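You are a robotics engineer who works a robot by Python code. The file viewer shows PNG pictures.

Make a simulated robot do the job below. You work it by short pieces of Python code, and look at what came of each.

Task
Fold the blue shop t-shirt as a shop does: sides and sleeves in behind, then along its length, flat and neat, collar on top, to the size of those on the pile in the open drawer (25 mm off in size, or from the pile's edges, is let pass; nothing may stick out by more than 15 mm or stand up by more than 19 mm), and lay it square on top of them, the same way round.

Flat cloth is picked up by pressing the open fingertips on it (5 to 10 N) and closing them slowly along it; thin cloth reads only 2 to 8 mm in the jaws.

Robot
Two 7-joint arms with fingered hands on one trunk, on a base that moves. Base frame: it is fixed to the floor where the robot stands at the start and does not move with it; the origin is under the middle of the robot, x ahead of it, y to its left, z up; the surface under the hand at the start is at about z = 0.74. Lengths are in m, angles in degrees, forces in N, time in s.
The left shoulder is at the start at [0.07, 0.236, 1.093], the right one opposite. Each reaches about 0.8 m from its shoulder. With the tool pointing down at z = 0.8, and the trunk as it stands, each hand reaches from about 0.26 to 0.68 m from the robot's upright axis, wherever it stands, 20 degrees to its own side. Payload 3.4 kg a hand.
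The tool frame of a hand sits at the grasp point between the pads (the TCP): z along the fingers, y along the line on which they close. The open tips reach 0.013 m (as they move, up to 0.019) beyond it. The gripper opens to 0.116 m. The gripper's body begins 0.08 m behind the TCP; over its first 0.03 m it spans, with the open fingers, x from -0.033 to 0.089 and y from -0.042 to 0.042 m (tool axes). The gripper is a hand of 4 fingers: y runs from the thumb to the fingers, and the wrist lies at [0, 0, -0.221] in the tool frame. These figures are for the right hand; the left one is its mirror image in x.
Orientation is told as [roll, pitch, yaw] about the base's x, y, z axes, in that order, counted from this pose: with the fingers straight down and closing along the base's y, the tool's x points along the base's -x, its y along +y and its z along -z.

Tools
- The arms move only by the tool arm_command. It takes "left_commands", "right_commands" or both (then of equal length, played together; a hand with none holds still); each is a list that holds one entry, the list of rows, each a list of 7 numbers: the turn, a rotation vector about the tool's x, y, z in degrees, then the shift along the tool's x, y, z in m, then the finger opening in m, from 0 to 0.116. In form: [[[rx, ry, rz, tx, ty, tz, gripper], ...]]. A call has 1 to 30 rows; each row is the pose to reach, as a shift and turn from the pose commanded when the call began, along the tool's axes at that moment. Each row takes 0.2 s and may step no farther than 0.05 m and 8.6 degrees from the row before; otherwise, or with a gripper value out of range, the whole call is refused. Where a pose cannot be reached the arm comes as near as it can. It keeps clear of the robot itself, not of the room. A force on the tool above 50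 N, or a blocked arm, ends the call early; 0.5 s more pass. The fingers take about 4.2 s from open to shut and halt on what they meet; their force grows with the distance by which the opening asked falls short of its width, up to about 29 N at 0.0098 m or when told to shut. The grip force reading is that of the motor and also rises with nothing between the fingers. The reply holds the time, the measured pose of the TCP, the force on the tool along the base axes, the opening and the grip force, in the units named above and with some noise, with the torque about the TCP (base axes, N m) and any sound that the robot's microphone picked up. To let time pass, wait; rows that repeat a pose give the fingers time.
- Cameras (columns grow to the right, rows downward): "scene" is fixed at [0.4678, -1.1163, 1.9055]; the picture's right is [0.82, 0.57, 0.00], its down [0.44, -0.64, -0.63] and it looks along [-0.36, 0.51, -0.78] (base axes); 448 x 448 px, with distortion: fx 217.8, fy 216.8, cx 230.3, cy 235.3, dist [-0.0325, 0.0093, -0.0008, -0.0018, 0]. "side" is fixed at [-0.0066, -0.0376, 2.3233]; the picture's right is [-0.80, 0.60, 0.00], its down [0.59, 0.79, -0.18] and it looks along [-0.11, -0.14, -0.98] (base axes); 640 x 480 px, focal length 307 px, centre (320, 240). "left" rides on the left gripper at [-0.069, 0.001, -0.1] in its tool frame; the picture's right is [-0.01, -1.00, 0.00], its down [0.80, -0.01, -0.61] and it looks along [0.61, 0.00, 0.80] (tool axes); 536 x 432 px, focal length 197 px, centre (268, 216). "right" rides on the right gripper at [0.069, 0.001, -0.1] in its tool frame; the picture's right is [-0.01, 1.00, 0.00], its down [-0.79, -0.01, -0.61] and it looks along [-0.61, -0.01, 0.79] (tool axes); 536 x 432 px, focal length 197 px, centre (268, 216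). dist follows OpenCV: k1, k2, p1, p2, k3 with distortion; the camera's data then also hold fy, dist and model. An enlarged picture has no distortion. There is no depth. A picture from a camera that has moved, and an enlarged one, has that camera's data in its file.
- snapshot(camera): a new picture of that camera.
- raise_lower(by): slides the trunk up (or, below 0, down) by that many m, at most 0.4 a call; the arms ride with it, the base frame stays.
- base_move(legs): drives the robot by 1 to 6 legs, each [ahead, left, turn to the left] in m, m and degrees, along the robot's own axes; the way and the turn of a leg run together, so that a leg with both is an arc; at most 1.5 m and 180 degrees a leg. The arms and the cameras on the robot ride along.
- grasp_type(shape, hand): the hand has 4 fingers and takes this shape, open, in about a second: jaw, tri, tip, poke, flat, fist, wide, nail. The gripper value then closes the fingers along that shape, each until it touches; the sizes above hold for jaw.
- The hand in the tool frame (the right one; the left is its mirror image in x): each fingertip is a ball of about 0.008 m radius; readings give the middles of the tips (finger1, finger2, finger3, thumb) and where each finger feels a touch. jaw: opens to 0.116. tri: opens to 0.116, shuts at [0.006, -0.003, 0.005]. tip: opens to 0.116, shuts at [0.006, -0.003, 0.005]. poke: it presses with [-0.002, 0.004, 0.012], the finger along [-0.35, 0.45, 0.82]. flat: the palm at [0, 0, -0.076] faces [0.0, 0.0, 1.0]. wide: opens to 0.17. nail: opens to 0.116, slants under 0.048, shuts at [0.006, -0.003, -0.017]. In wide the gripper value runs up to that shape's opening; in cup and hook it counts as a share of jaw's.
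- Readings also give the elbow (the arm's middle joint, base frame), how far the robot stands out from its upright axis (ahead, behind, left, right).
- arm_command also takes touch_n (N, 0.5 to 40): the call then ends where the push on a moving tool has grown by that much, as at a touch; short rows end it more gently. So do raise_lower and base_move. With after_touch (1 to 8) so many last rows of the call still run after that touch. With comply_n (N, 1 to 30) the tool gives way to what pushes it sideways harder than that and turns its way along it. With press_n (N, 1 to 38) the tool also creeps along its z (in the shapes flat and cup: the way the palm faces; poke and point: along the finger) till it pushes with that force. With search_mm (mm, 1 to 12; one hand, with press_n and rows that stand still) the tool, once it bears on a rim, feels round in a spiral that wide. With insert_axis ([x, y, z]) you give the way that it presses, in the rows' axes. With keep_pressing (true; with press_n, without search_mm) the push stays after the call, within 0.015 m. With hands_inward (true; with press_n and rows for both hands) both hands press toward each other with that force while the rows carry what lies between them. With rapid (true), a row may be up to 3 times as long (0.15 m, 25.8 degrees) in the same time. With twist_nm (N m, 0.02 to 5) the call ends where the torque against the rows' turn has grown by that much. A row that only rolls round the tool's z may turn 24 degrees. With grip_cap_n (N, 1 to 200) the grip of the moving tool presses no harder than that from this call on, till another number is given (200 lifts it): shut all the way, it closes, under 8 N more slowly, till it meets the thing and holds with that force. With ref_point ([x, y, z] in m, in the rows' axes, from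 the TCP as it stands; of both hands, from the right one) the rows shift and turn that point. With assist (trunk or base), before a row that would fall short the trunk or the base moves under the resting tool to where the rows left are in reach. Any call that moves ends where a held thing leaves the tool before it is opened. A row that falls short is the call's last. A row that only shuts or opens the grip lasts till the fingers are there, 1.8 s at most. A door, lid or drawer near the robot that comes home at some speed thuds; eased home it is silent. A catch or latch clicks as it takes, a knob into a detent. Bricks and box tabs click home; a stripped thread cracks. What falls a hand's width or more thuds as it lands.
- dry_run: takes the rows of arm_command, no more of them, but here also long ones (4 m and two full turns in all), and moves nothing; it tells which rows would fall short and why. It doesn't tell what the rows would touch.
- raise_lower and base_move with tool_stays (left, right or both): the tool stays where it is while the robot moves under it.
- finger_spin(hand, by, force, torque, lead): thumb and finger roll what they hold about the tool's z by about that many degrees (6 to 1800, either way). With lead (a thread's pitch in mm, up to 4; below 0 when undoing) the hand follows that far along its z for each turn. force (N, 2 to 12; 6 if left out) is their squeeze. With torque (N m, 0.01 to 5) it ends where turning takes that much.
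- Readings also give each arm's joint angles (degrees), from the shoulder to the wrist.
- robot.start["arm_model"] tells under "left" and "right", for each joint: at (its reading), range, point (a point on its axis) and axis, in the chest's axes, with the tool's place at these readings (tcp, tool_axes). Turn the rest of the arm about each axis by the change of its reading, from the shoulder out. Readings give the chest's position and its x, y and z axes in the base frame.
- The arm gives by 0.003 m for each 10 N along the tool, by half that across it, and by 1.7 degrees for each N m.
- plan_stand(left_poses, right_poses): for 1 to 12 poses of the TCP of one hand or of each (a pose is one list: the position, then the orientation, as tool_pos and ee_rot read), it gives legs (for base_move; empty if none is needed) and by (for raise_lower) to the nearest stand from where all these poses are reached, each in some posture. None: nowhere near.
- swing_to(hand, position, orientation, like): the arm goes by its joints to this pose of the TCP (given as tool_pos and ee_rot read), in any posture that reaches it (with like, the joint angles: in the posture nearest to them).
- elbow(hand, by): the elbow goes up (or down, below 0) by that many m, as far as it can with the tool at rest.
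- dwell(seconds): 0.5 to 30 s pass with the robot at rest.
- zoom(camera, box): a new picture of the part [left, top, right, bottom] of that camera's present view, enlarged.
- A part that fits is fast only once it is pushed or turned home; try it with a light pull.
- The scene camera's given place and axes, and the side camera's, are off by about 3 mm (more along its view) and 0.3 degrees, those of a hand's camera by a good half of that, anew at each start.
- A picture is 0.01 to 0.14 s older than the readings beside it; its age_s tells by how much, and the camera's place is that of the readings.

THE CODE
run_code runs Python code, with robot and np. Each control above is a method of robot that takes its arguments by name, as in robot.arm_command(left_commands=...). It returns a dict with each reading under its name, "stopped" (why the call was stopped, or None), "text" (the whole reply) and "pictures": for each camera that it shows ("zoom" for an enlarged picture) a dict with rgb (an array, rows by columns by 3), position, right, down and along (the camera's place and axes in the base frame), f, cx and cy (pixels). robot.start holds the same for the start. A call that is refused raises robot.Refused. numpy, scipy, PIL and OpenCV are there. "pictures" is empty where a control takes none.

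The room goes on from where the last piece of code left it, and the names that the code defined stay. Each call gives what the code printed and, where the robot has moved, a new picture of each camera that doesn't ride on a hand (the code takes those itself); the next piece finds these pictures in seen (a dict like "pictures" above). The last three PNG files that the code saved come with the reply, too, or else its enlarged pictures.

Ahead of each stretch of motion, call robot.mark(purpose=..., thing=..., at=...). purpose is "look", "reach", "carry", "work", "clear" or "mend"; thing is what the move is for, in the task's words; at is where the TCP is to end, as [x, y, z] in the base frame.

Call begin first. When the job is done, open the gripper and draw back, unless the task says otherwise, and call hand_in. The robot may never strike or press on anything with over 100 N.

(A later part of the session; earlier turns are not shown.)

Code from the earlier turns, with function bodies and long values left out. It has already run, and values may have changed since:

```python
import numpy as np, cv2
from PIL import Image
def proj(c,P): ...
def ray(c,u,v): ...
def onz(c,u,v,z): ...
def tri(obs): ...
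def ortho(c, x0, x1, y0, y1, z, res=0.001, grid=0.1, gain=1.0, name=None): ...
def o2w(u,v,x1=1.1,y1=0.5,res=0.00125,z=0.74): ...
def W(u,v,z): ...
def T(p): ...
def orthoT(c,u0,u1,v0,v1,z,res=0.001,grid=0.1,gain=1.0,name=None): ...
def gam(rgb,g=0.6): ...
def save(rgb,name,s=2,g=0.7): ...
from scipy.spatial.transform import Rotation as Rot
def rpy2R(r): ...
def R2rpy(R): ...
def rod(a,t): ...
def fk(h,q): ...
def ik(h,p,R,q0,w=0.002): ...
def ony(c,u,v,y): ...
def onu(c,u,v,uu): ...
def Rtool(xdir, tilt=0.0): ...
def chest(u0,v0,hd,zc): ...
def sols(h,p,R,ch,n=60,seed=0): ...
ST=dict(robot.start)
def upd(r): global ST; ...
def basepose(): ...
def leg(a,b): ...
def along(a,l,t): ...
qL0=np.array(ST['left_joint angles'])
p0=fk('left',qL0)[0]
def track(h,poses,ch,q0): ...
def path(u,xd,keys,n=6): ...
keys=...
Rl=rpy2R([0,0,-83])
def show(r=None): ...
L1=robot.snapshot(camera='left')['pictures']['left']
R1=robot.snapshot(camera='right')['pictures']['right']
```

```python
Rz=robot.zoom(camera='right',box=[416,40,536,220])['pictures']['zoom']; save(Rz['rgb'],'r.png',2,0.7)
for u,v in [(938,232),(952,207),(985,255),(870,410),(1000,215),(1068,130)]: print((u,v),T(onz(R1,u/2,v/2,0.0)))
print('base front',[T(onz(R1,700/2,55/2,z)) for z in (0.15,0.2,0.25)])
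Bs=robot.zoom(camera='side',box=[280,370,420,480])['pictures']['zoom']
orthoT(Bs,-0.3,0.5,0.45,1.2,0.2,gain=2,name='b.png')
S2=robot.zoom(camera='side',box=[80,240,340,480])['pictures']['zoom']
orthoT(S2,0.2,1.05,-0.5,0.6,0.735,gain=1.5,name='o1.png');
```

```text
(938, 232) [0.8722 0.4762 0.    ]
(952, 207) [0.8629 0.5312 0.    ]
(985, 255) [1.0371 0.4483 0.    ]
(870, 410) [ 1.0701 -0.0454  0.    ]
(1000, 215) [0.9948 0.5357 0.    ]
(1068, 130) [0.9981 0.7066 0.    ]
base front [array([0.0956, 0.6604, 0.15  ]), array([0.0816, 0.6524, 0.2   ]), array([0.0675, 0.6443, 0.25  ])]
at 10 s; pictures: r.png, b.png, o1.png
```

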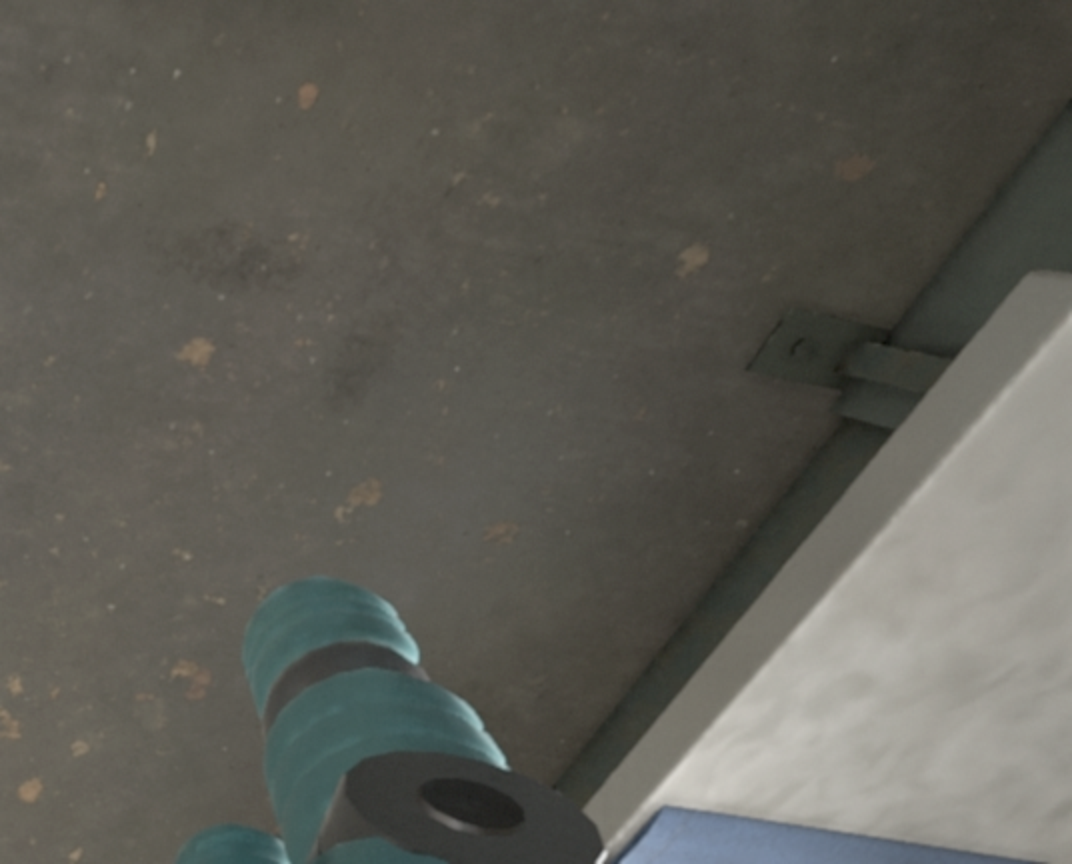

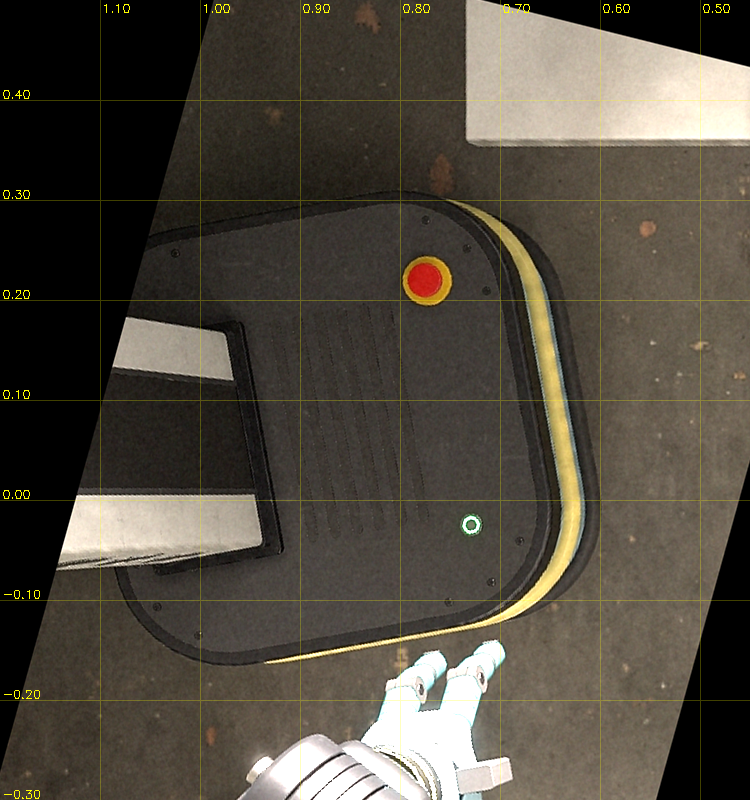

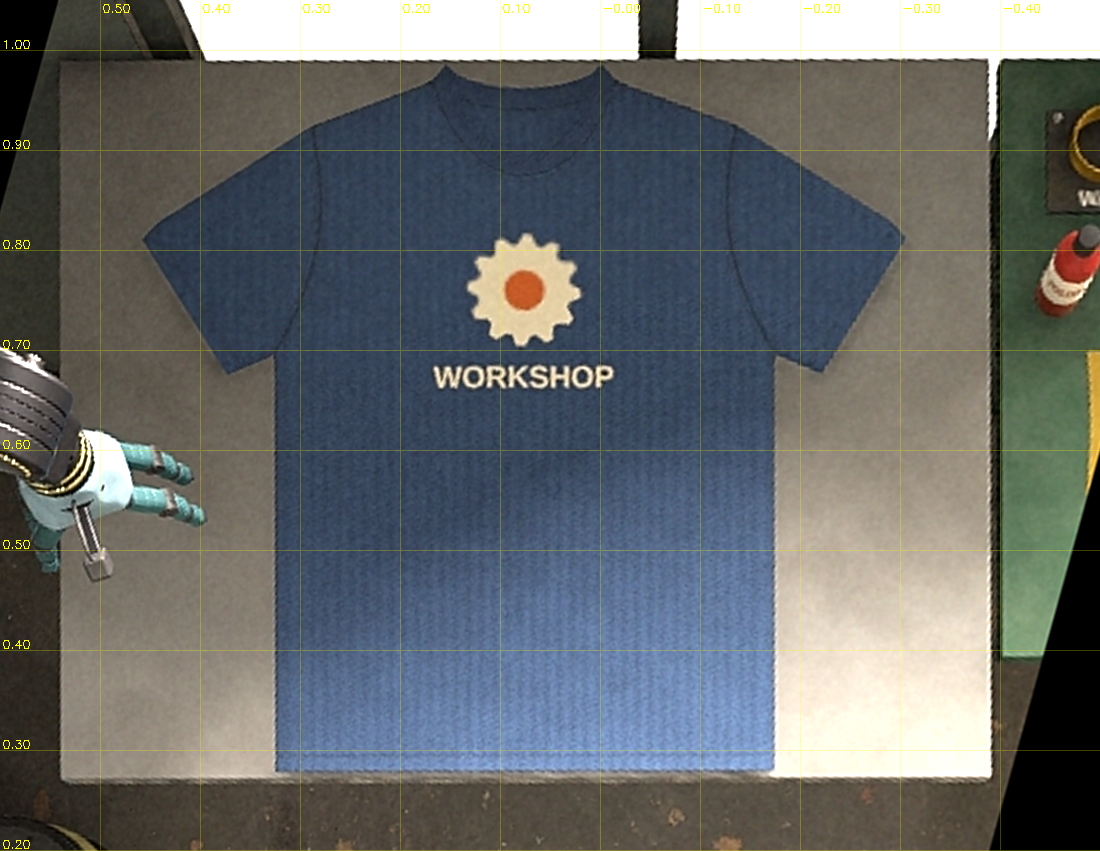

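```python
from scipy.spatial.transform import Slerp
def cur(h): return np.array(ST[h+'_tool_pos']),rpy2R(ST[h+'_ee_rot'])
def rows(h,poses,start=None):
    p0,R0=start or cur(h); out=[]
    for p,R,g in poses:
        out.append([float(x) for x in np.r_[Rot.from_matrix(R0.T@R).as_rotvec(degrees=True),R0.T@(p-p0),g]])
    return [out]
def ease(n): t=np.arange(1,n+1)/n; return 0.5*t+0.5*(1-np.cos(np.pi*t))/2
def slerp(Ra,Rb,t): return Ra@Rot.from_rotvec(Rot.from_matrix(Ra.T@Rb).as_rotvec()*t).as_matrix()
def bez(pts,t):
    pts=[np.array(p,float) for p in pts]
    while len(pts)>1: pts=[a*(1-t)+b*t for a,b in zip(pts[:-1],pts[1:])]
    return pts[0]
def goto(h,p,R,g,n,via=(),g0=None):
    p0,R0=cur(h); g0=g if g0 is None else g0
    return [(bez([p0,*via,p],t),slerp(R0,R,min(1,t*1.1)),g0+(g-g0)*min(1,t*1.2)) for t in ease(n)]
def cmd(L=None,R=None,dry=False,**kw):
    a={}
    if L is not None: a['left_commands']=rows('left',L)
    if R is not None: a['right_commands']=rows('right',R)
    if dry: return robot.dry_run(**a)
    return upd(robot.arm_command(**a,**kw))
robot.mark(purpose='reach',thing='blue shop t-shirt',at=[float(x) for x in W(0.912,0.215,0.79)])
r=upd(robot.base_move(legs=[leg(basepose(),[0.41,0.66,-95])])); show()
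Lp=goto('left',W(0.905,0.215,0.79),Rtool(1),0.056,16,via=[W(0.88,0.2,0.9)],g0=0.116)
Rp=goto('right',W(0.315,0.215,0.79),Rtool(-1),0.056,16,via=[W(0.3,0.22,0.92)],g0=0.116)
print(cmd(Lp,Rp,dry=True)['text'])
chn=(np.array(ST['chest position']),np.array(ST['chest axes']).T)
for s in track('left',[(p,R) for p,R,g in Lp],chn,ST['left_joint angles'])[::3]: print(np.round(s[0]),np.round(s[3],3))
```

```text
t 12.4 stopped None base [  0.404   0.657 -94.8  ] chest z 1.0933 out [0.6, 0.26, 0.5, 0.56]
left T [0.661  0.1139 0.9595] rot [-0.1, 0.2, 160.7] F [ 0.3 -0.1 -0.4] w 0.1158 gf 0.0 elb [0.812 0.381 1.191] q [ 124.   49. -123.   86.  112.  -86.   37.]
right T [0.0679 0.2991 1.0053] rot [0.0, 0.2, -116.4] F [-0.6  0.5  0.7] w 0.1158 gf 0.0 elb [-0.093  0.554  1.169] q [ 142.   72. -122.  117.  -69.   99.  133.]
every row is in reach
left fingertips at the last pose, as now bent (base frame): [[0.879, -0.182, 0.785], [0.915, -0.196, 0.785], [0.963, -0.073, 0.785], [0.927, -0.06, 0.785]]
right fingertips at the last pose, as now bent (base frame): [[0.378, 0.156, 0.786], [0.414, 0.142, 0.786], [0.366, 0.019, 0.786], [0.33, 0.033, 0.786]]
[ 125.   51. -124.   87.  111.  -86.   36.] [0.822 0.387 1.187]
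[ 127.   64. -127.   93.  105.  -87.   30.] [0.861 0.424 1.165]
[ 129.   76. -130.   95.   98.  -87.   22.] [0.891 0.467 1.132]
[ 128.   85. -132.   94.   93.  -85.   13.] [0.903 0.498 1.105]
[ 125.   88. -135.   91.   91.  -80.    8.] [0.906 0.51  1.092]
[ 122.   88. -137.   90.   91.  -75.    6.] [0.906 0.509 1.09 ]
at 12 s; pictures: scene, side
```

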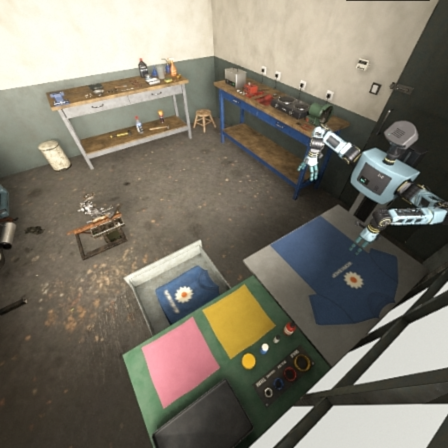

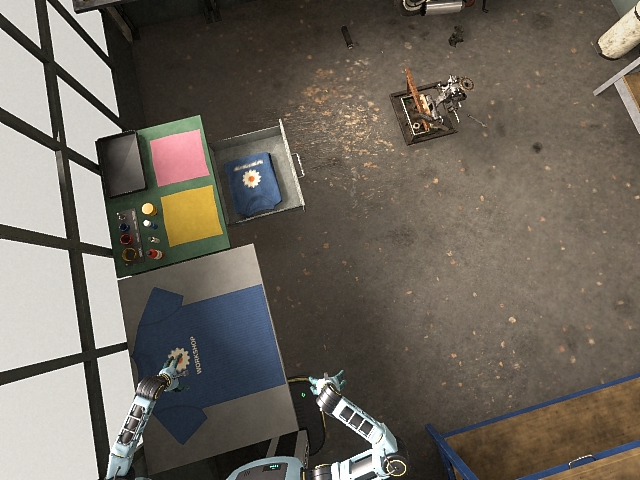

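```python
r=cmd(Lp,Rp); show()
def snap():
    global Lc,Rc
    Lc=robot.snapshot(camera='left')['pictures']['left']; Rc=robot.snapshot(camera='right')['pictures']['right']
    return Lc,Rc
snap()
a=orthoT(Lc,0.80,1.03,0.05,0.38,0.737,res=0.0005,grid=0.05,gain=1.3); b=orthoT(Rc,0.22,0.45,0.05,0.38,0.737,res=0.0005,grid=0.05,gain=1.3)
Image.fromarray(np.vstack([a[:,:660],b[:,:660]])).save('h.png')
save(np.hstack([Lc['rgb'],Rc['rgb']]),'lr.png',1.3)
print(ST['left_fingertips'],ST['right_fingertips'])
```

```text
t 17.1 stopped None base [  0.405   0.657 -94.8  ] chest z 1.0932 out [0.52, 0.26, 0.58, 0.38]
left T [0.9049 0.2151 0.7904] rot [0.0, 0.1, 158.6] F [1.  0.2 0. ] w 0.0554 gf 0.1 elb [0.906 0.513 1.088] q [ 116.   89. -130.   90.   90.  -76.    6.]
right T [0.3152 0.216  0.7903] rot [0.0, -0.1, -21.3] F [-0.4  0.2  0.5] w 0.0554 gf 0.1 elb [0.07  0.356 1.134] q [ 102.   21. -118.   97.  -81.   65.   67.]
[[-0.019, 0.0356, 0.0042], [0.0189, 0.0366, 0.0037], [0.0191, -0.0347, 0.0042], [-0.0187, -0.0361, 0.0045]] [[0.0189, 0.0347, 0.0037], [-0.0187, 0.0354, 0.0042], [-0.019, -0.0351, 0.0038], [0.0191, -0.0364, 0.0037]]
at 17 s; pictures: scene, side, h.png, lr.png
```

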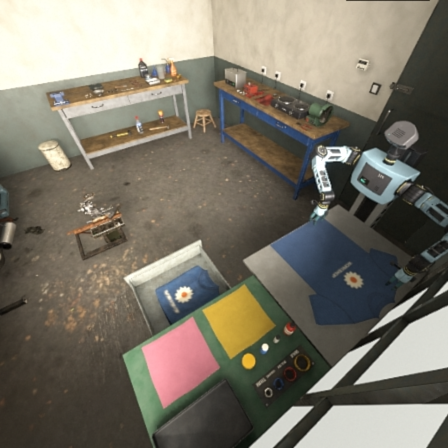

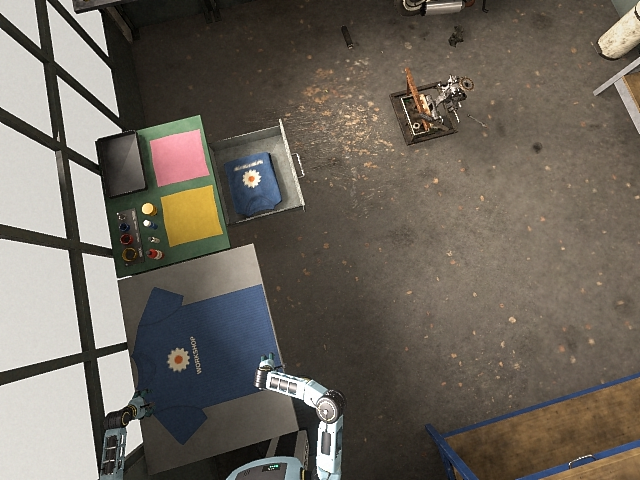

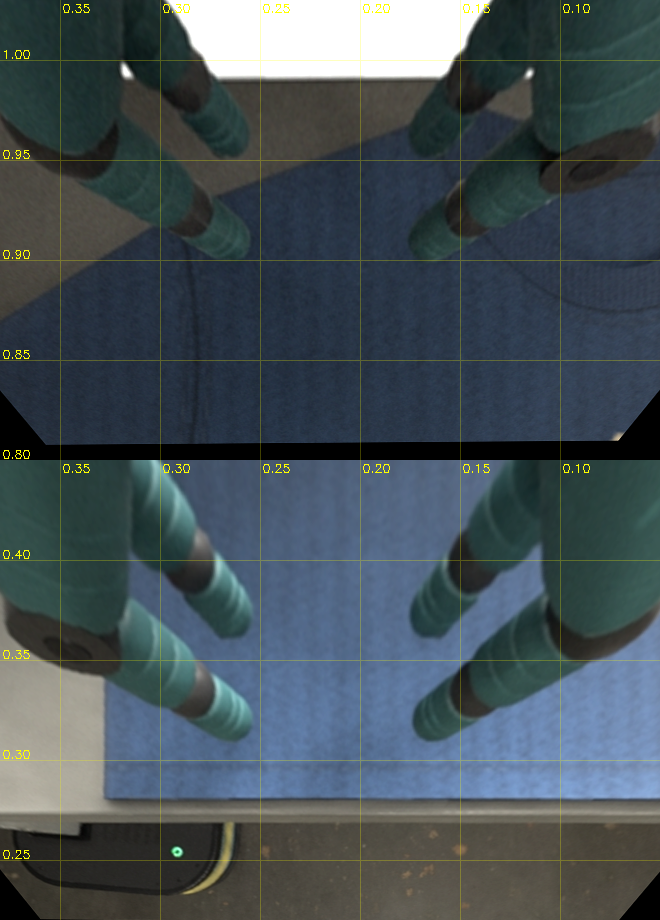

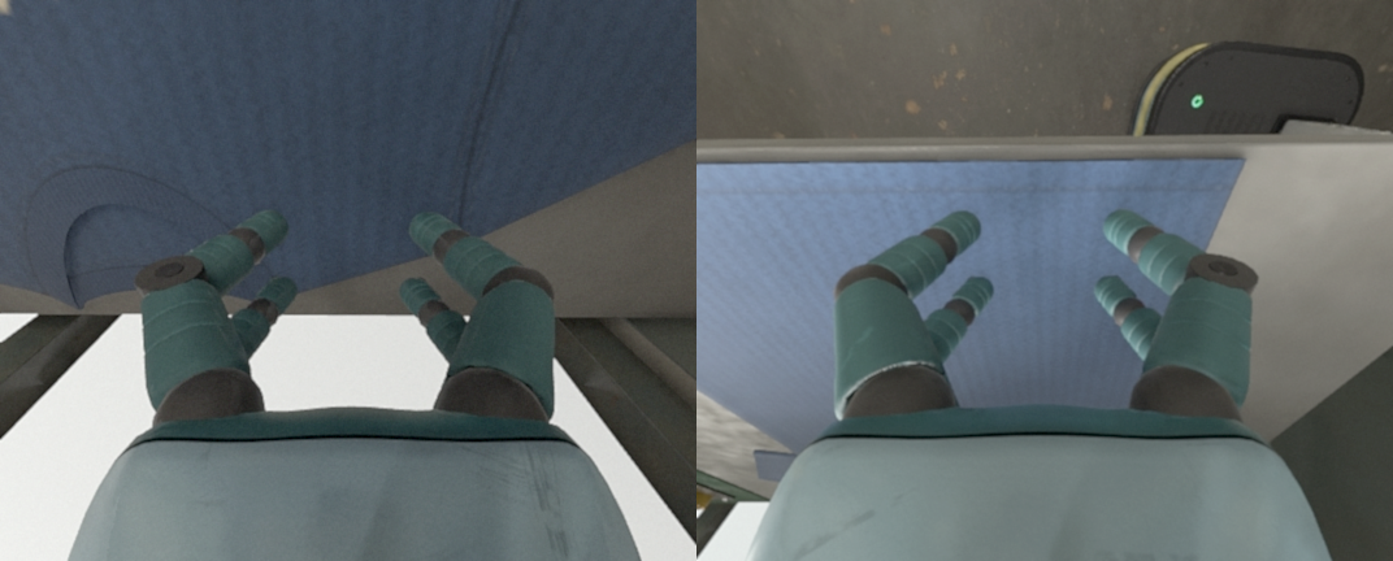

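```python
robot.mark(purpose='reach',thing='blue shop t-shirt',at=[float(x) for x in W(0.91,0.215,0.752)])
r=cmd(goto('left',W(0.91,0.215,0.759),Rtool(1),0.056,4),goto('right',W(0.315,0.215,0.759),Rtool(-1),0.056,4)); show()
def still(gs): return [[[0,0,0,0,0,0,float(g)] for g in gs]]
r=upd(robot.arm_command(left_commands=still([0.056]*6),right_commands=still([0.056]*6),press_n=7)); show(); print(r['text'])
```

```text
t 18.5 stopped None base [  0.405   0.657 -94.8  ] chest z 1.0932 out [0.52, 0.26, 0.59, 0.37]
left T [0.9095 0.2155 0.7586] rot [-0.1, 0.1, 158.6] F [ 0.2  0.2 -0.2] w 0.0554 gf 0.1 elb [0.904 0.504 1.089] q [ 111.   87. -132.   87.   92.  -69.    5.]
right T [0.3146 0.2149 0.76  ] rot [0.0, -0.1, -21.3] F [-0.   0.3  1.1] w 0.0554 gf 0.0 elb [0.075 0.351 1.118] q [  98.   20. -120.   95.  -84.   63.   67.]
t 20.2 stopped None base [  0.405   0.657 -94.8  ] chest z 1.0933 out [0.52, 0.26, 0.59, 0.37]
left T [0.9093 0.2147 0.7558] rot [0.4, -0.1, 158.7] F [0.8 0.9 7.4] w 0.0558 gf 0.0 elb [0.903 0.501 1.089] q [ 110.   86. -132.   87.   93.  -68.    5.]
right T [0.3142 0.215  0.7551] rot [-0.1, -0.1, -21.3] F [-0.8 -0.8  8.7] w 0.0554 gf 0.0 elb [0.077 0.351 1.115] q [  98.   19. -120.   94.  -84.   62.   66.]
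time: 20.2
left_tool_pos: [0.9252, -0.1303, 0.7558]
left_ee_rot: [0.4, -0.1, 158.7]
left_force: [1.1, 0.5, 7.4]
left_mean force: [0.83, 0.23, 5.14]
left_moment: [-0.08, 0.04, -0.02]
left_grip_width: 0.0558
left_grasp_force: 0.0
left_shape: jaw
left_fingertips: [[-0.0193, 0.0352, 0.0051], [0.0189, 0.0348, 0.0054], [0.0191, -0.0347, 0.0042], [-0.0187, -0.0361, 0.0045]]
left_joint angles: [110.3, 86.1, -132.1, 86.7, 92.7, -67.8, 4.6]
left_elbow: [1.023, 0.139, 1.089]
right_tool_pos: [0.3708, 0.0862, 0.7551]
right_ee_rot: [-0.1, -0.1, -21.3]
right_force: [-1.0, -0.5, 8.7]
right_mean force: [-0.33, -0.15, 4.26]
right_moment: [0.11, 0.05, 0.02]
right_grip_width: 0.0554
right_grasp_force: 0.0
right_shape: jaw
right_fingertips: [[0.0182, 0.0364, 0.0052], [-0.0186, 0.0362, 0.0051], [-0.0193, -0.0355, 0.0051], [0.0189, -0.0363, 0.0047]]
right_joint angles: [97.6, 19.2, -119.8, 94.1, -84.1, 62.3, 66.5]
right_elbow: [0.199, 0.299, 1.115]
left joints allow a turn about the tool's z of: [170.0, -160.0]
right joints allow a turn about the tool's z of: [110.0, -230.0]
trunk travel left (down, up): [-0.6, 0.34]
robot x, y, heading: [0.6158, 0.4654, -116.1]
stands out: [0.52, 0.26, 0.59, 0.37]
chest position: [0.6192, 0.4646, 1.0933]
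chest axes: [[-0.4435, -0.8963, -0.0008], [0.8963, -0.4435, -0.0007], [0.0003, -0.001, 1.0]]
at 20 s; pictures: scene, side
```

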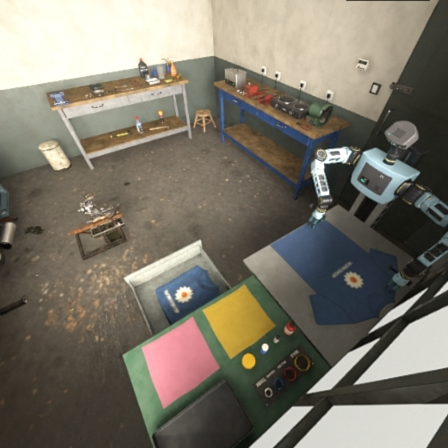

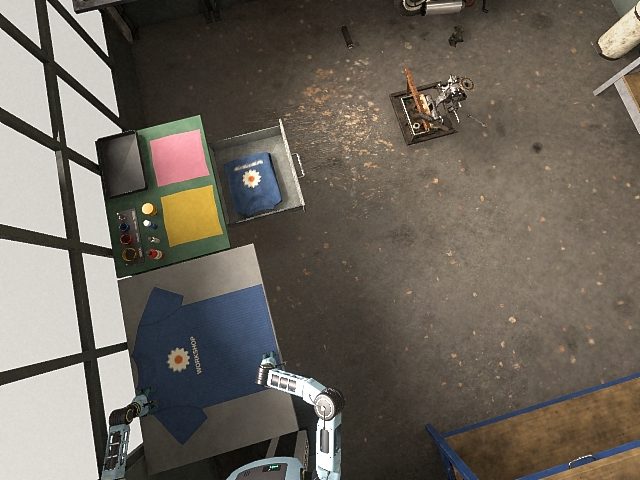

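```python
robot.mark(purpose='work',thing='blue shop t-shirt',at=[float(x) for x in W(0.91,0.215,0.755)])
gs=list(np.linspace(0.052,0,14))+[0,0]
r=upd(robot.arm_command(left_commands=still(gs),right_commands=still(gs),press_n=7)); show(); print(r['text'])
snap(); save(np.hstack([Lc['rgb'],Rc['rgb']]),'lr.png',1.5)
def top(name='top.png',box=[80,240,340,480],z=0.743,ur=(0.2,1.05),vr=(-0.45,0.6)):
    global Sc
    Sc=robot.zoom(camera='side',box=box)['pictures']['zoom']; return orthoT(Sc,*ur,*vr,z,gain=1.6,name=name)
top();
```

```text
t 31.8 stopped None base [  0.405   0.657 -94.8  ] chest z 1.0932 out [0.51, 0.26, 0.59, 0.37]
left T [0.9091 0.2147 0.7544] rot [0.2, 0.0, 158.6] F [-0.1 -0.6  6.8] w 0.0116 gf 29.2 elb [0.903 0.5   1.089] q [ 110.   86. -132.   87.   93.  -68.    5.]
right T [0.3146 0.2151 0.7533] rot [-0.2, -0.1, -21.3] F [-0.6 -0.8  5.6] w 0.0135 gf 28.6 elb [0.077 0.351 1.113] q [  97.   19. -120.   94.  -84.   62.   67.]
time: 31.8
left_tool_pos: [0.925, -0.1302, 0.7544]
left_ee_rot: [0.2, 0.0, 158.6]
left_force: [-0.3, -0.5, 6.8]
left_mean force: [0.13, 0.0, 6.83]
left_moment: [0.05, 0.0, -0.01]
left_grip_width: 0.0116
left_grasp_force: 29.2
left_shape: jaw
left_fingertips: [[-0.0182, 0.0082, 0.0022], [0.0196, 0.0088, 0.0032], [0.0191, -0.009, 0.0022], [-0.0175, -0.0083, 0.0016]]
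left_joint angles: [109.7, 86.0, -131.7, 86.7, 92.7, -67.8, 4.6]
left_elbow: [1.023, 0.138, 1.089]
right_tool_pos: [0.3712, 0.0861, 0.7533]
right_ee_rot: [-0.2, -0.1, -21.3]
right_force: [-0.8, -0.5, 5.6]
right_mean force: [-0.16, 0.24, 6.74]
right_moment: [-0.04, -0.11, 0.03]
right_grip_width: 0.0135
right_grasp_force: 28.6
right_shape: jaw
right_fingertips: [[0.0188, 0.0078, 0.002], [-0.0195, 0.0092, 0.0018], [-0.0196, -0.0087, 0.0021], [0.018, -0.0091, 0.0022]]
right_joint angles: [97.4, 19.1, -119.8, 94.1, -84.5, 62.2, 66.8]
right_elbow: [0.199, 0.299, 1.113]
left joints allow a turn about the tool's z of: [170.0, -160.0]
right joints allow a turn about the tool's z of: [110.0, -230.0]
trunk travel left (down, up): [-0.6, 0.34]
robot x, y, heading: [0.6157, 0.4653, -116.1]
stands out: [0.51, 0.26, 0.59, 0.37]
chest position: [0.6187, 0.4639, 1.0932]
chest axes: [[-0.4436, -0.8962, -0.0016], [0.8962, -0.4436, -0.0006], [-0.0001, -0.0017, 1.0]]
at 32 s; pictures: scene, side, lr.png, top.png
```

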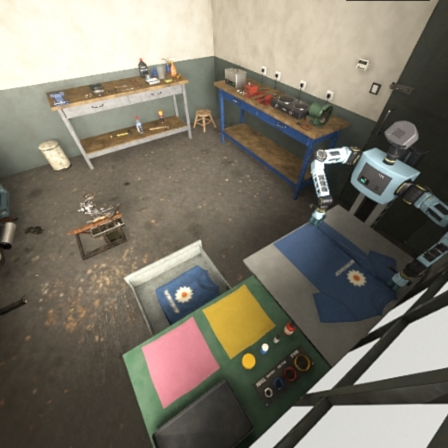

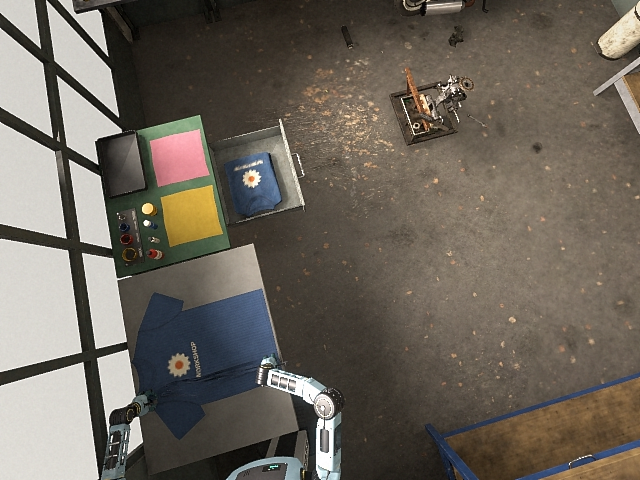

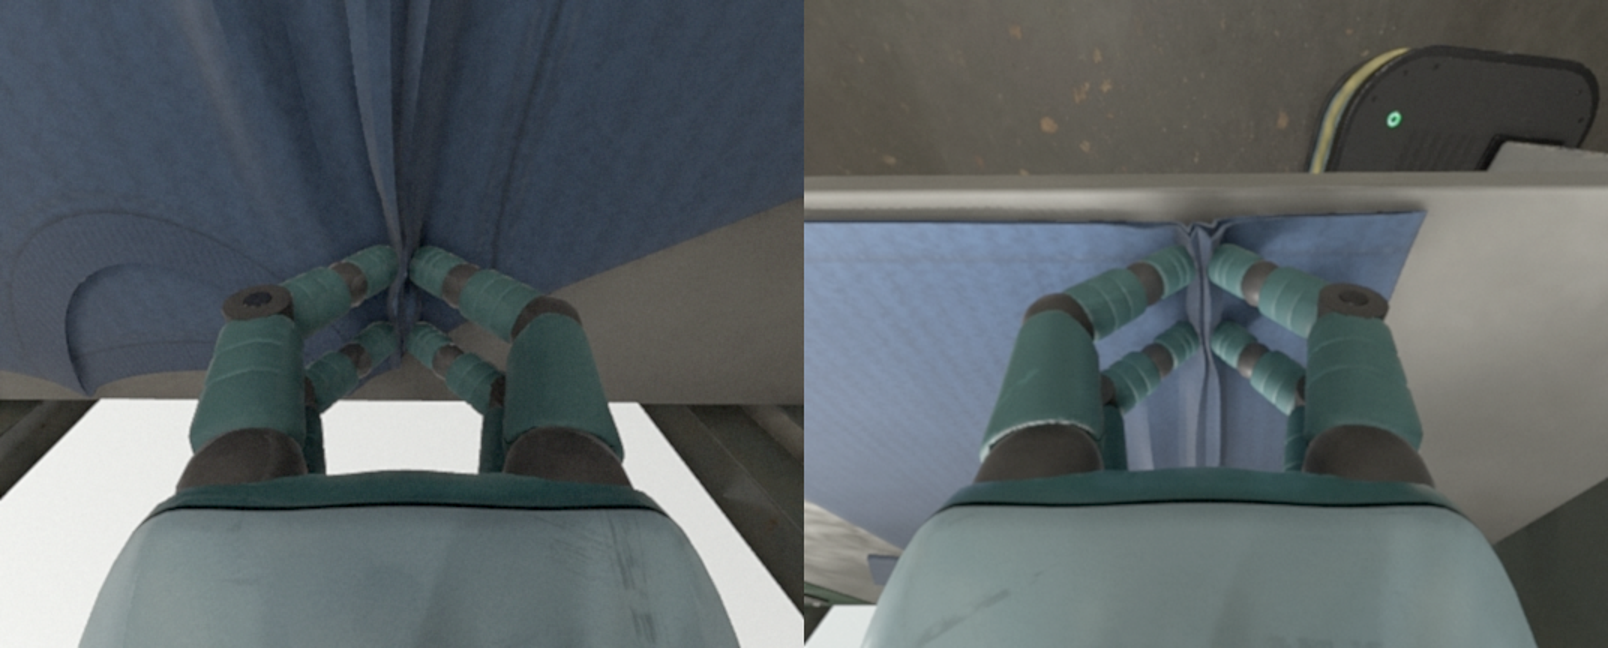

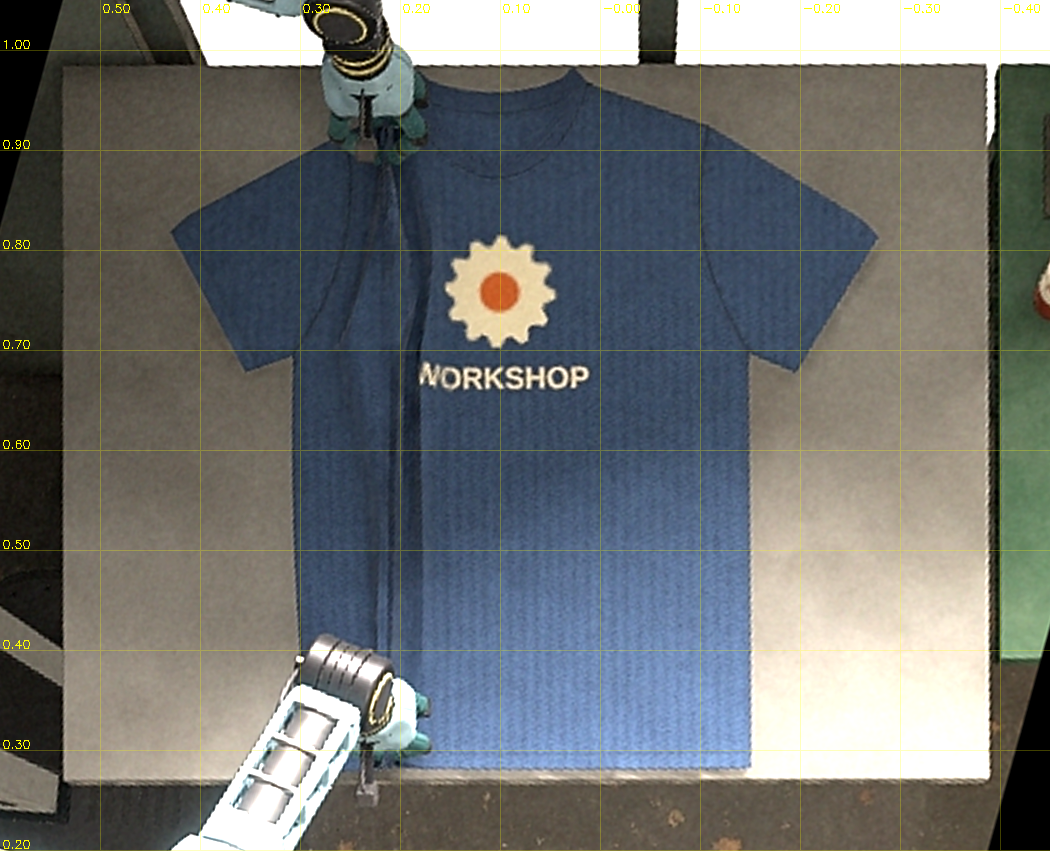

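```python
def dcat(h,a):
    s=np.sqrt(h*h+2*h*a); return s-a*np.arcsinh(s/a)
robot.mark(purpose='work',thing='blue shop t-shirt',at=[float(x) for x in W(0.91,0.215-dcat(0.23,0.03),0.985)])
Lp=[];Rp=[]
for t in ease(22):
    h=0.23*t; v=0.215-dcat(h,0.03); sp=0.001*min(1,t*4); tl=15*t
    Lp.append((W(0.9092+sp,v,0.755+h),Rtool(1,tl),0)); Rp.append((W(0.3146-sp,v,0.755+h),Rtool(-1,tl),0))
print(cmd(Lp,Rp,dry=True)['text'])
chn=(np.array(ST['chest position']),np.array(ST['chest axes']).T)
o=track('left',[(p,R) for p,R,g in Lp],chn,ST['left_joint angles']); print(max(s[3][0] for s in o),np.round(o[-1][0]))
r=cmd(Lp,Rp); show()
snap(); save(np.hstack([Lc['rgb'],Rc['rgb']]),'lr.png',1.5)
def scn(name='scn.png',box=[240,170,430,360]):
    global Cc
    Cc=robot.zoom(camera='scene',box=box)['pictures']['zoom']; save(Cc['rgb'],name,2,0.7)
def sid(name='sid.png',box=[100,270,320,480]):
    global Sc
    Sc=robot.zoom(camera='side',box=box)['pictures']['zoom']; save(Sc['rgb'],name,1.8,0.65)
scn(); sid()
```

```text
every row is in reach
left fingertips at the last pose, as now bent (base frame): [[0.844, -0.293, 0.982], [0.879, -0.307, 0.981], [0.886, -0.291, 0.977], [0.851, -0.278, 0.977]]
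right fingertips at the last pose, as now bent (base frame): [[0.293, -0.061, 0.978], [0.329, -0.074, 0.978], [0.323, -0.091, 0.982], [0.288, -0.078, 0.983]]
0.9052092068535406 [ 117.   57. -118.   46.  106.  -82.   -8.]
t 36.8 stopped None base [  0.405   0.657 -94.8  ] chest z 1.0932 out [0.67, 0.26, 0.6, 0.32]
left T [0.9115 0.0413 0.9813] rot [14.8, -0.2, 158.8] F [-0.7  0.2 -0.6] w 0.0116 gf 29.2 elb [0.842 0.395 1.151] q [ 114.   59. -111.   48.  101.  -83.   -8.]
right T [0.3149 0.0417 0.9823] rot [-14.9, 0.1, -21.1] F [ 1.1  0.2 -0.1] w 0.0132 gf 29.0 elb [0.136 0.35  1.18 ] q [ 110.    7. -105.   55.  -76.   80.   41.]
at 38 s; pictures: scene, side, lr.png, scn.png, sid.png
```

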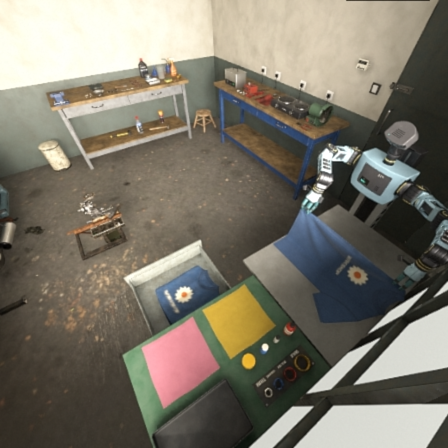

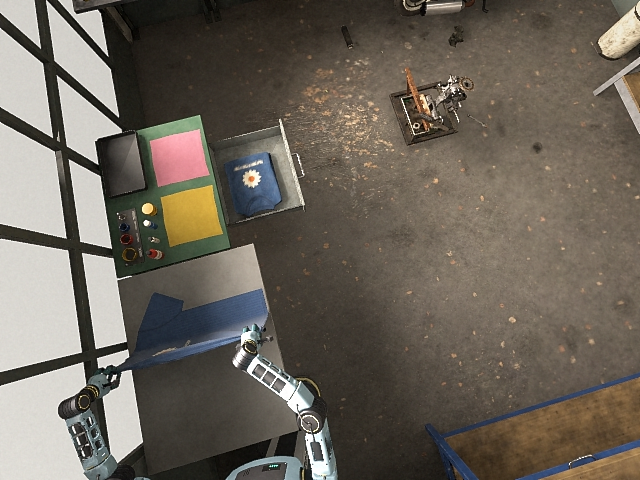

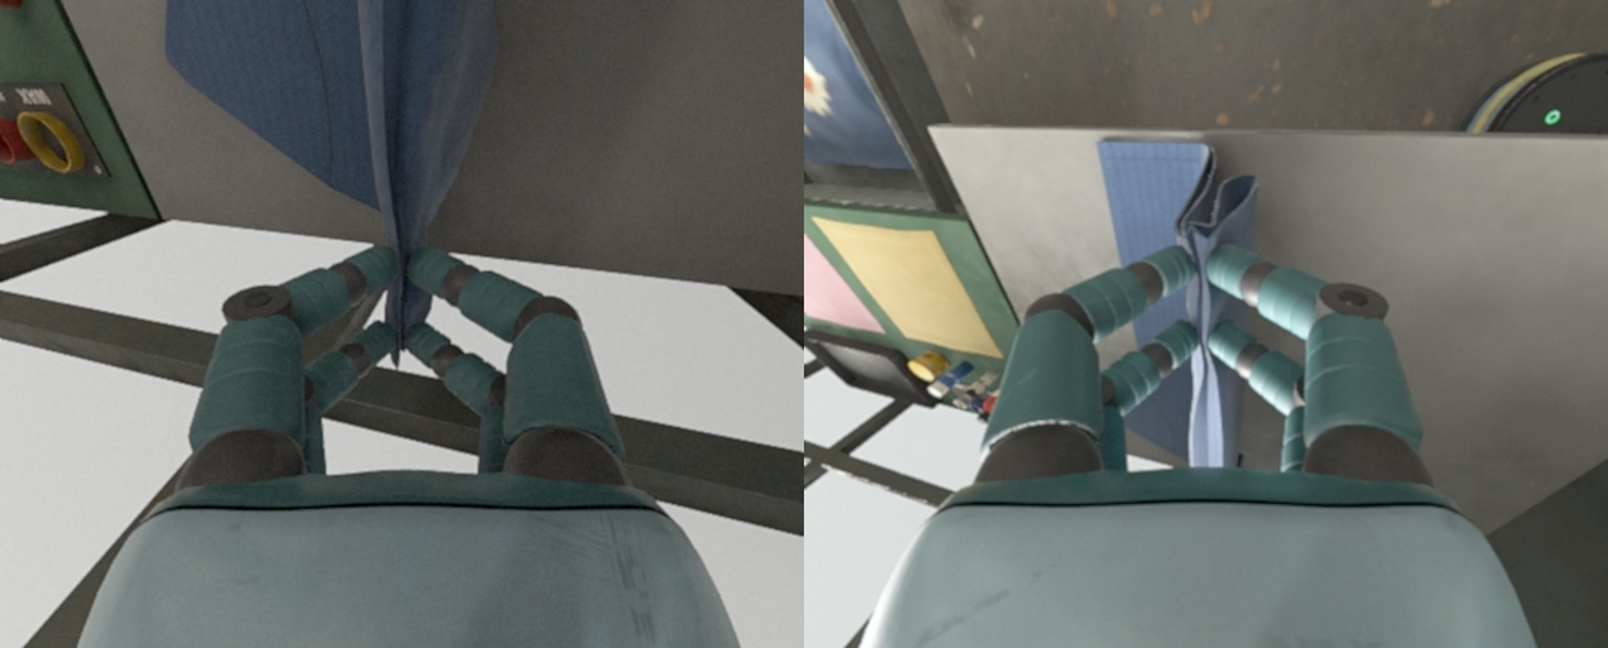

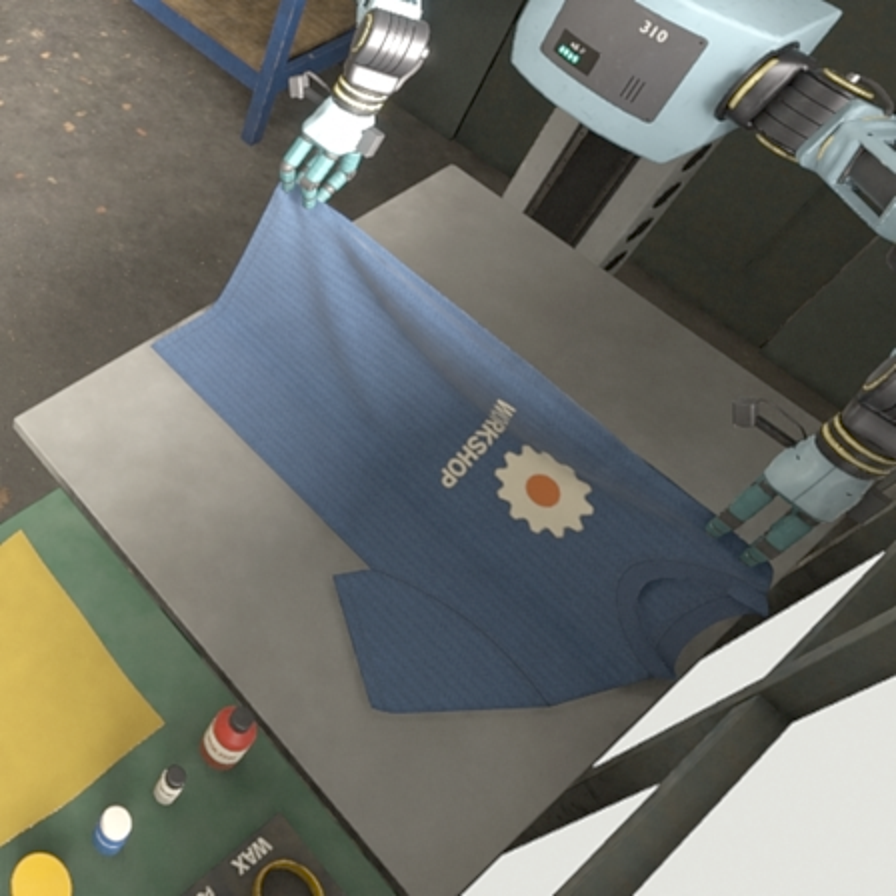

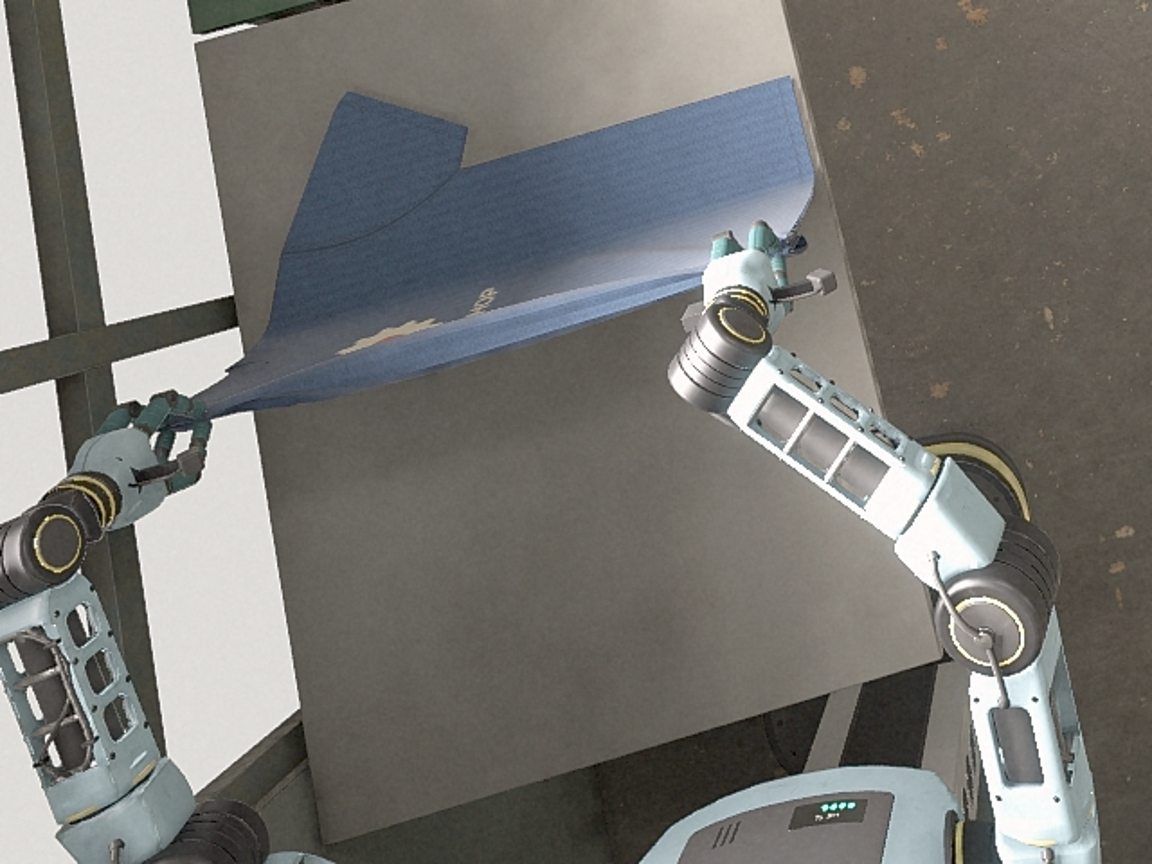

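```python
a=robot.zoom(camera='left',box=[170,0,370,200])['pictures']['zoom']; save(a['rgb'],'l.png',1.6,0.5)
b=robot.zoom(camera='right',box=[200,60,340,200])['pictures']['zoom']; save(b['rgb'],'r.png',1.6,0.8)
b2=robot.zoom(camera='right',box=[200,200,340,320])['pictures']['zoom']; save(b2['rgb'],'r2.png',1.6,0.8)
for z in (0.742,0.78): print(T(onz(Lc,497/1.5,40/1.5,z)))
```

```text
[0.8042 0.0557 0.742 ]
[0.8086 0.0569 0.78  ]
at 38 s; pictures: l.png, r.png, r2.png
```

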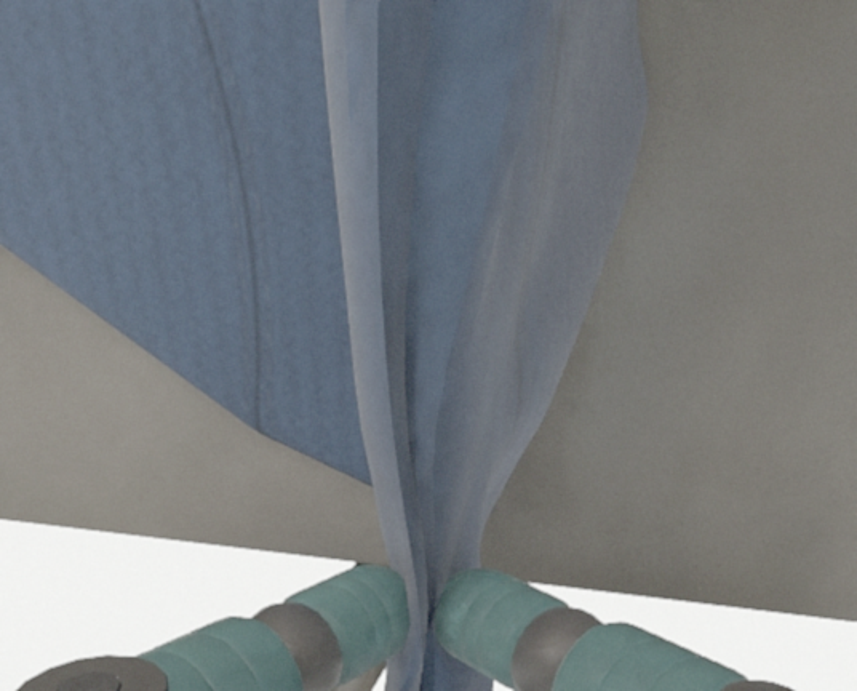

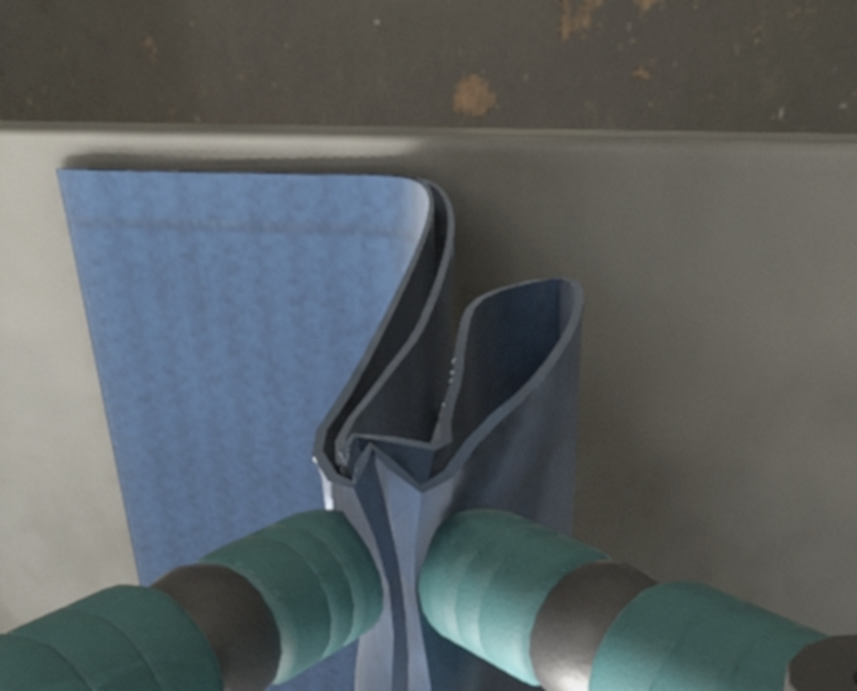

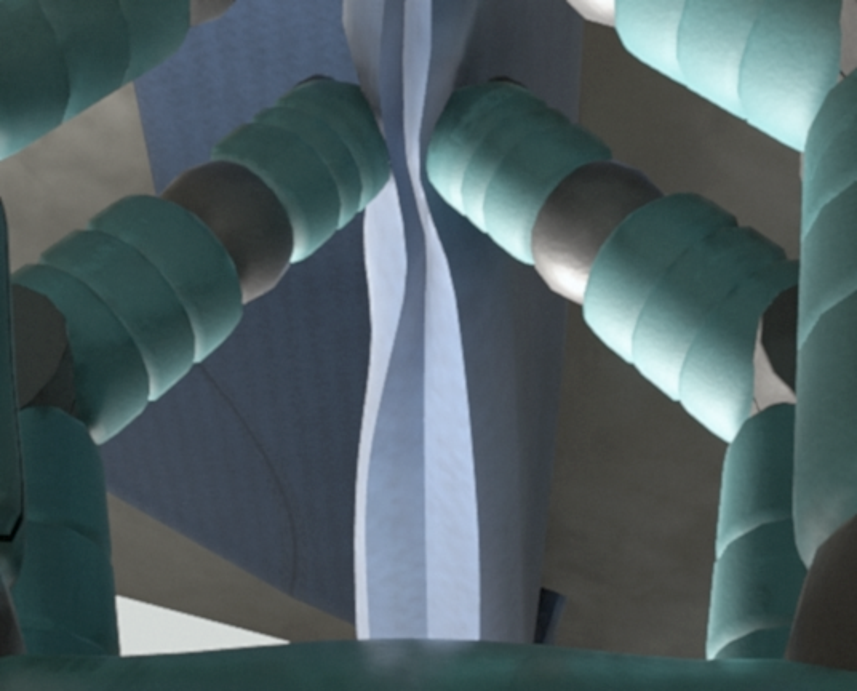

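```python
for px in [(565,595),(543,590),(555,640)]:
    print(px,[onu(b2,px[0]/1.6,px[1]/1.6,uu) for uu in (0.68,0.81)])
print([onu(b,575/1.6,283/1.6,uu) for uu in (0.285,0.295)], T(onz(b,60/1.6,170/1.6,0.745)),T(onz(b,400/1.6,178/1.6,0.745)))
print(T(Rc['position']),T(Lc['position']))
c=robot.zoom(camera='right',box=[270,270,330,320])['pictures']['zoom']; save(c['rgb'],'r2.png',1.3,0.5)
```

```text
(565, 595) [array([0.68  , 0.0606, 0.836 ]), array([0.81  , 0.0584, 0.7628])]
(543, 590) [array([0.68  , 0.0518, 0.8362]), array([0.81  , 0.0469, 0.763 ])]
(555, 640) [array([0.68  , 0.0598, 0.855 ]), array([0.81  , 0.0573, 0.7874])]
[array([0.285 , 0.0442, 0.879 ]), array([0.295 , 0.0379, 0.8261])] [ 0.2835 -0.1459  0.745 ] [ 0.2834 -0.0281  0.745 ]
[0.2469 0.0681 1.0801] [0.8433 0.0664 1.0787]
at 38 s; pictures: r2.png
```

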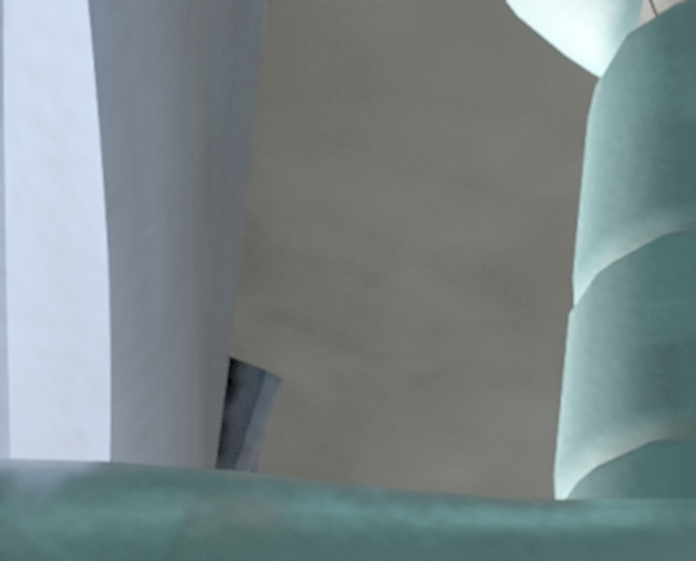

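```python
from scipy.interpolate import PchipInterpolator
def spl(keys,n):
    k=np.array(keys,float); s=np.r_[0,np.cumsum(np.linalg.norm(np.diff(k[:,:2],axis=0),axis=1))]; s/=s[-1]
    return PchipInterpolator(s,k)(ease(n))
keys=[(0.0415,0.227,15,0),(0.056,0.207,16,0.0015),(0.11,0.187,19,0.0015),(0.17,0.14,22,0.0015),(0.215,0.102,25,0.0015),(0.26,0.075,27,0.0015),(0.30,0.035,29,0.0015),(0.33,0.012,30,0.001)]
K=spl(keys,28)
Lp=[(W(0.9108+k[3],k[0],0.755+k[1]),Rtool(1,k[2]),0) for k in K]; Rp=[(W(0.3142-k[3],k[0],0.755+k[1]),Rtool(-1,k[2]),0) for k in K]
print(cmd(Lp,Rp,dry=True)['text'])
def pred(h,P):
    chn=(np.array(ST['chest position']),np.array(ST['chest axes']).T)
    o=track(h,[(p,R) for p,R,g in P],chn,ST[h+'_joint angles']); print(h,'elbow u max',round(max(s[3][0] for s in o),3),'err',round(max(s[1] for s in o),4),'last q',np.round(o[-1][0]),np.round(o[-1][3],3))
pred('left',Lp); pred('right',Rp)
```

```text
every row is in reach
left fingertips at the last pose, as now bent (base frame): [[0.949, -0.025, 0.769], [0.984, -0.039, 0.769], [0.99, -0.024, 0.761], [0.956, -0.01, 0.761]]
right fingertips at the last pose, as now bent (base frame): [[0.396, 0.206, 0.761], [0.432, 0.193, 0.76], [0.426, 0.178, 0.769], [0.392, 0.192, 0.77]]
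left elbow u max 0.913 err 0.0 last q [ 108.  141. -122.  123.   72.  -52.  -10.] [0.845 0.733 1.015]
right elbow u max 0.134 err 0.0 last q [ 100.   21. -129.  139. -140.   76.  126.] [0.07  0.354 1.12 ]
at 38 s; pictures: scene, side
```

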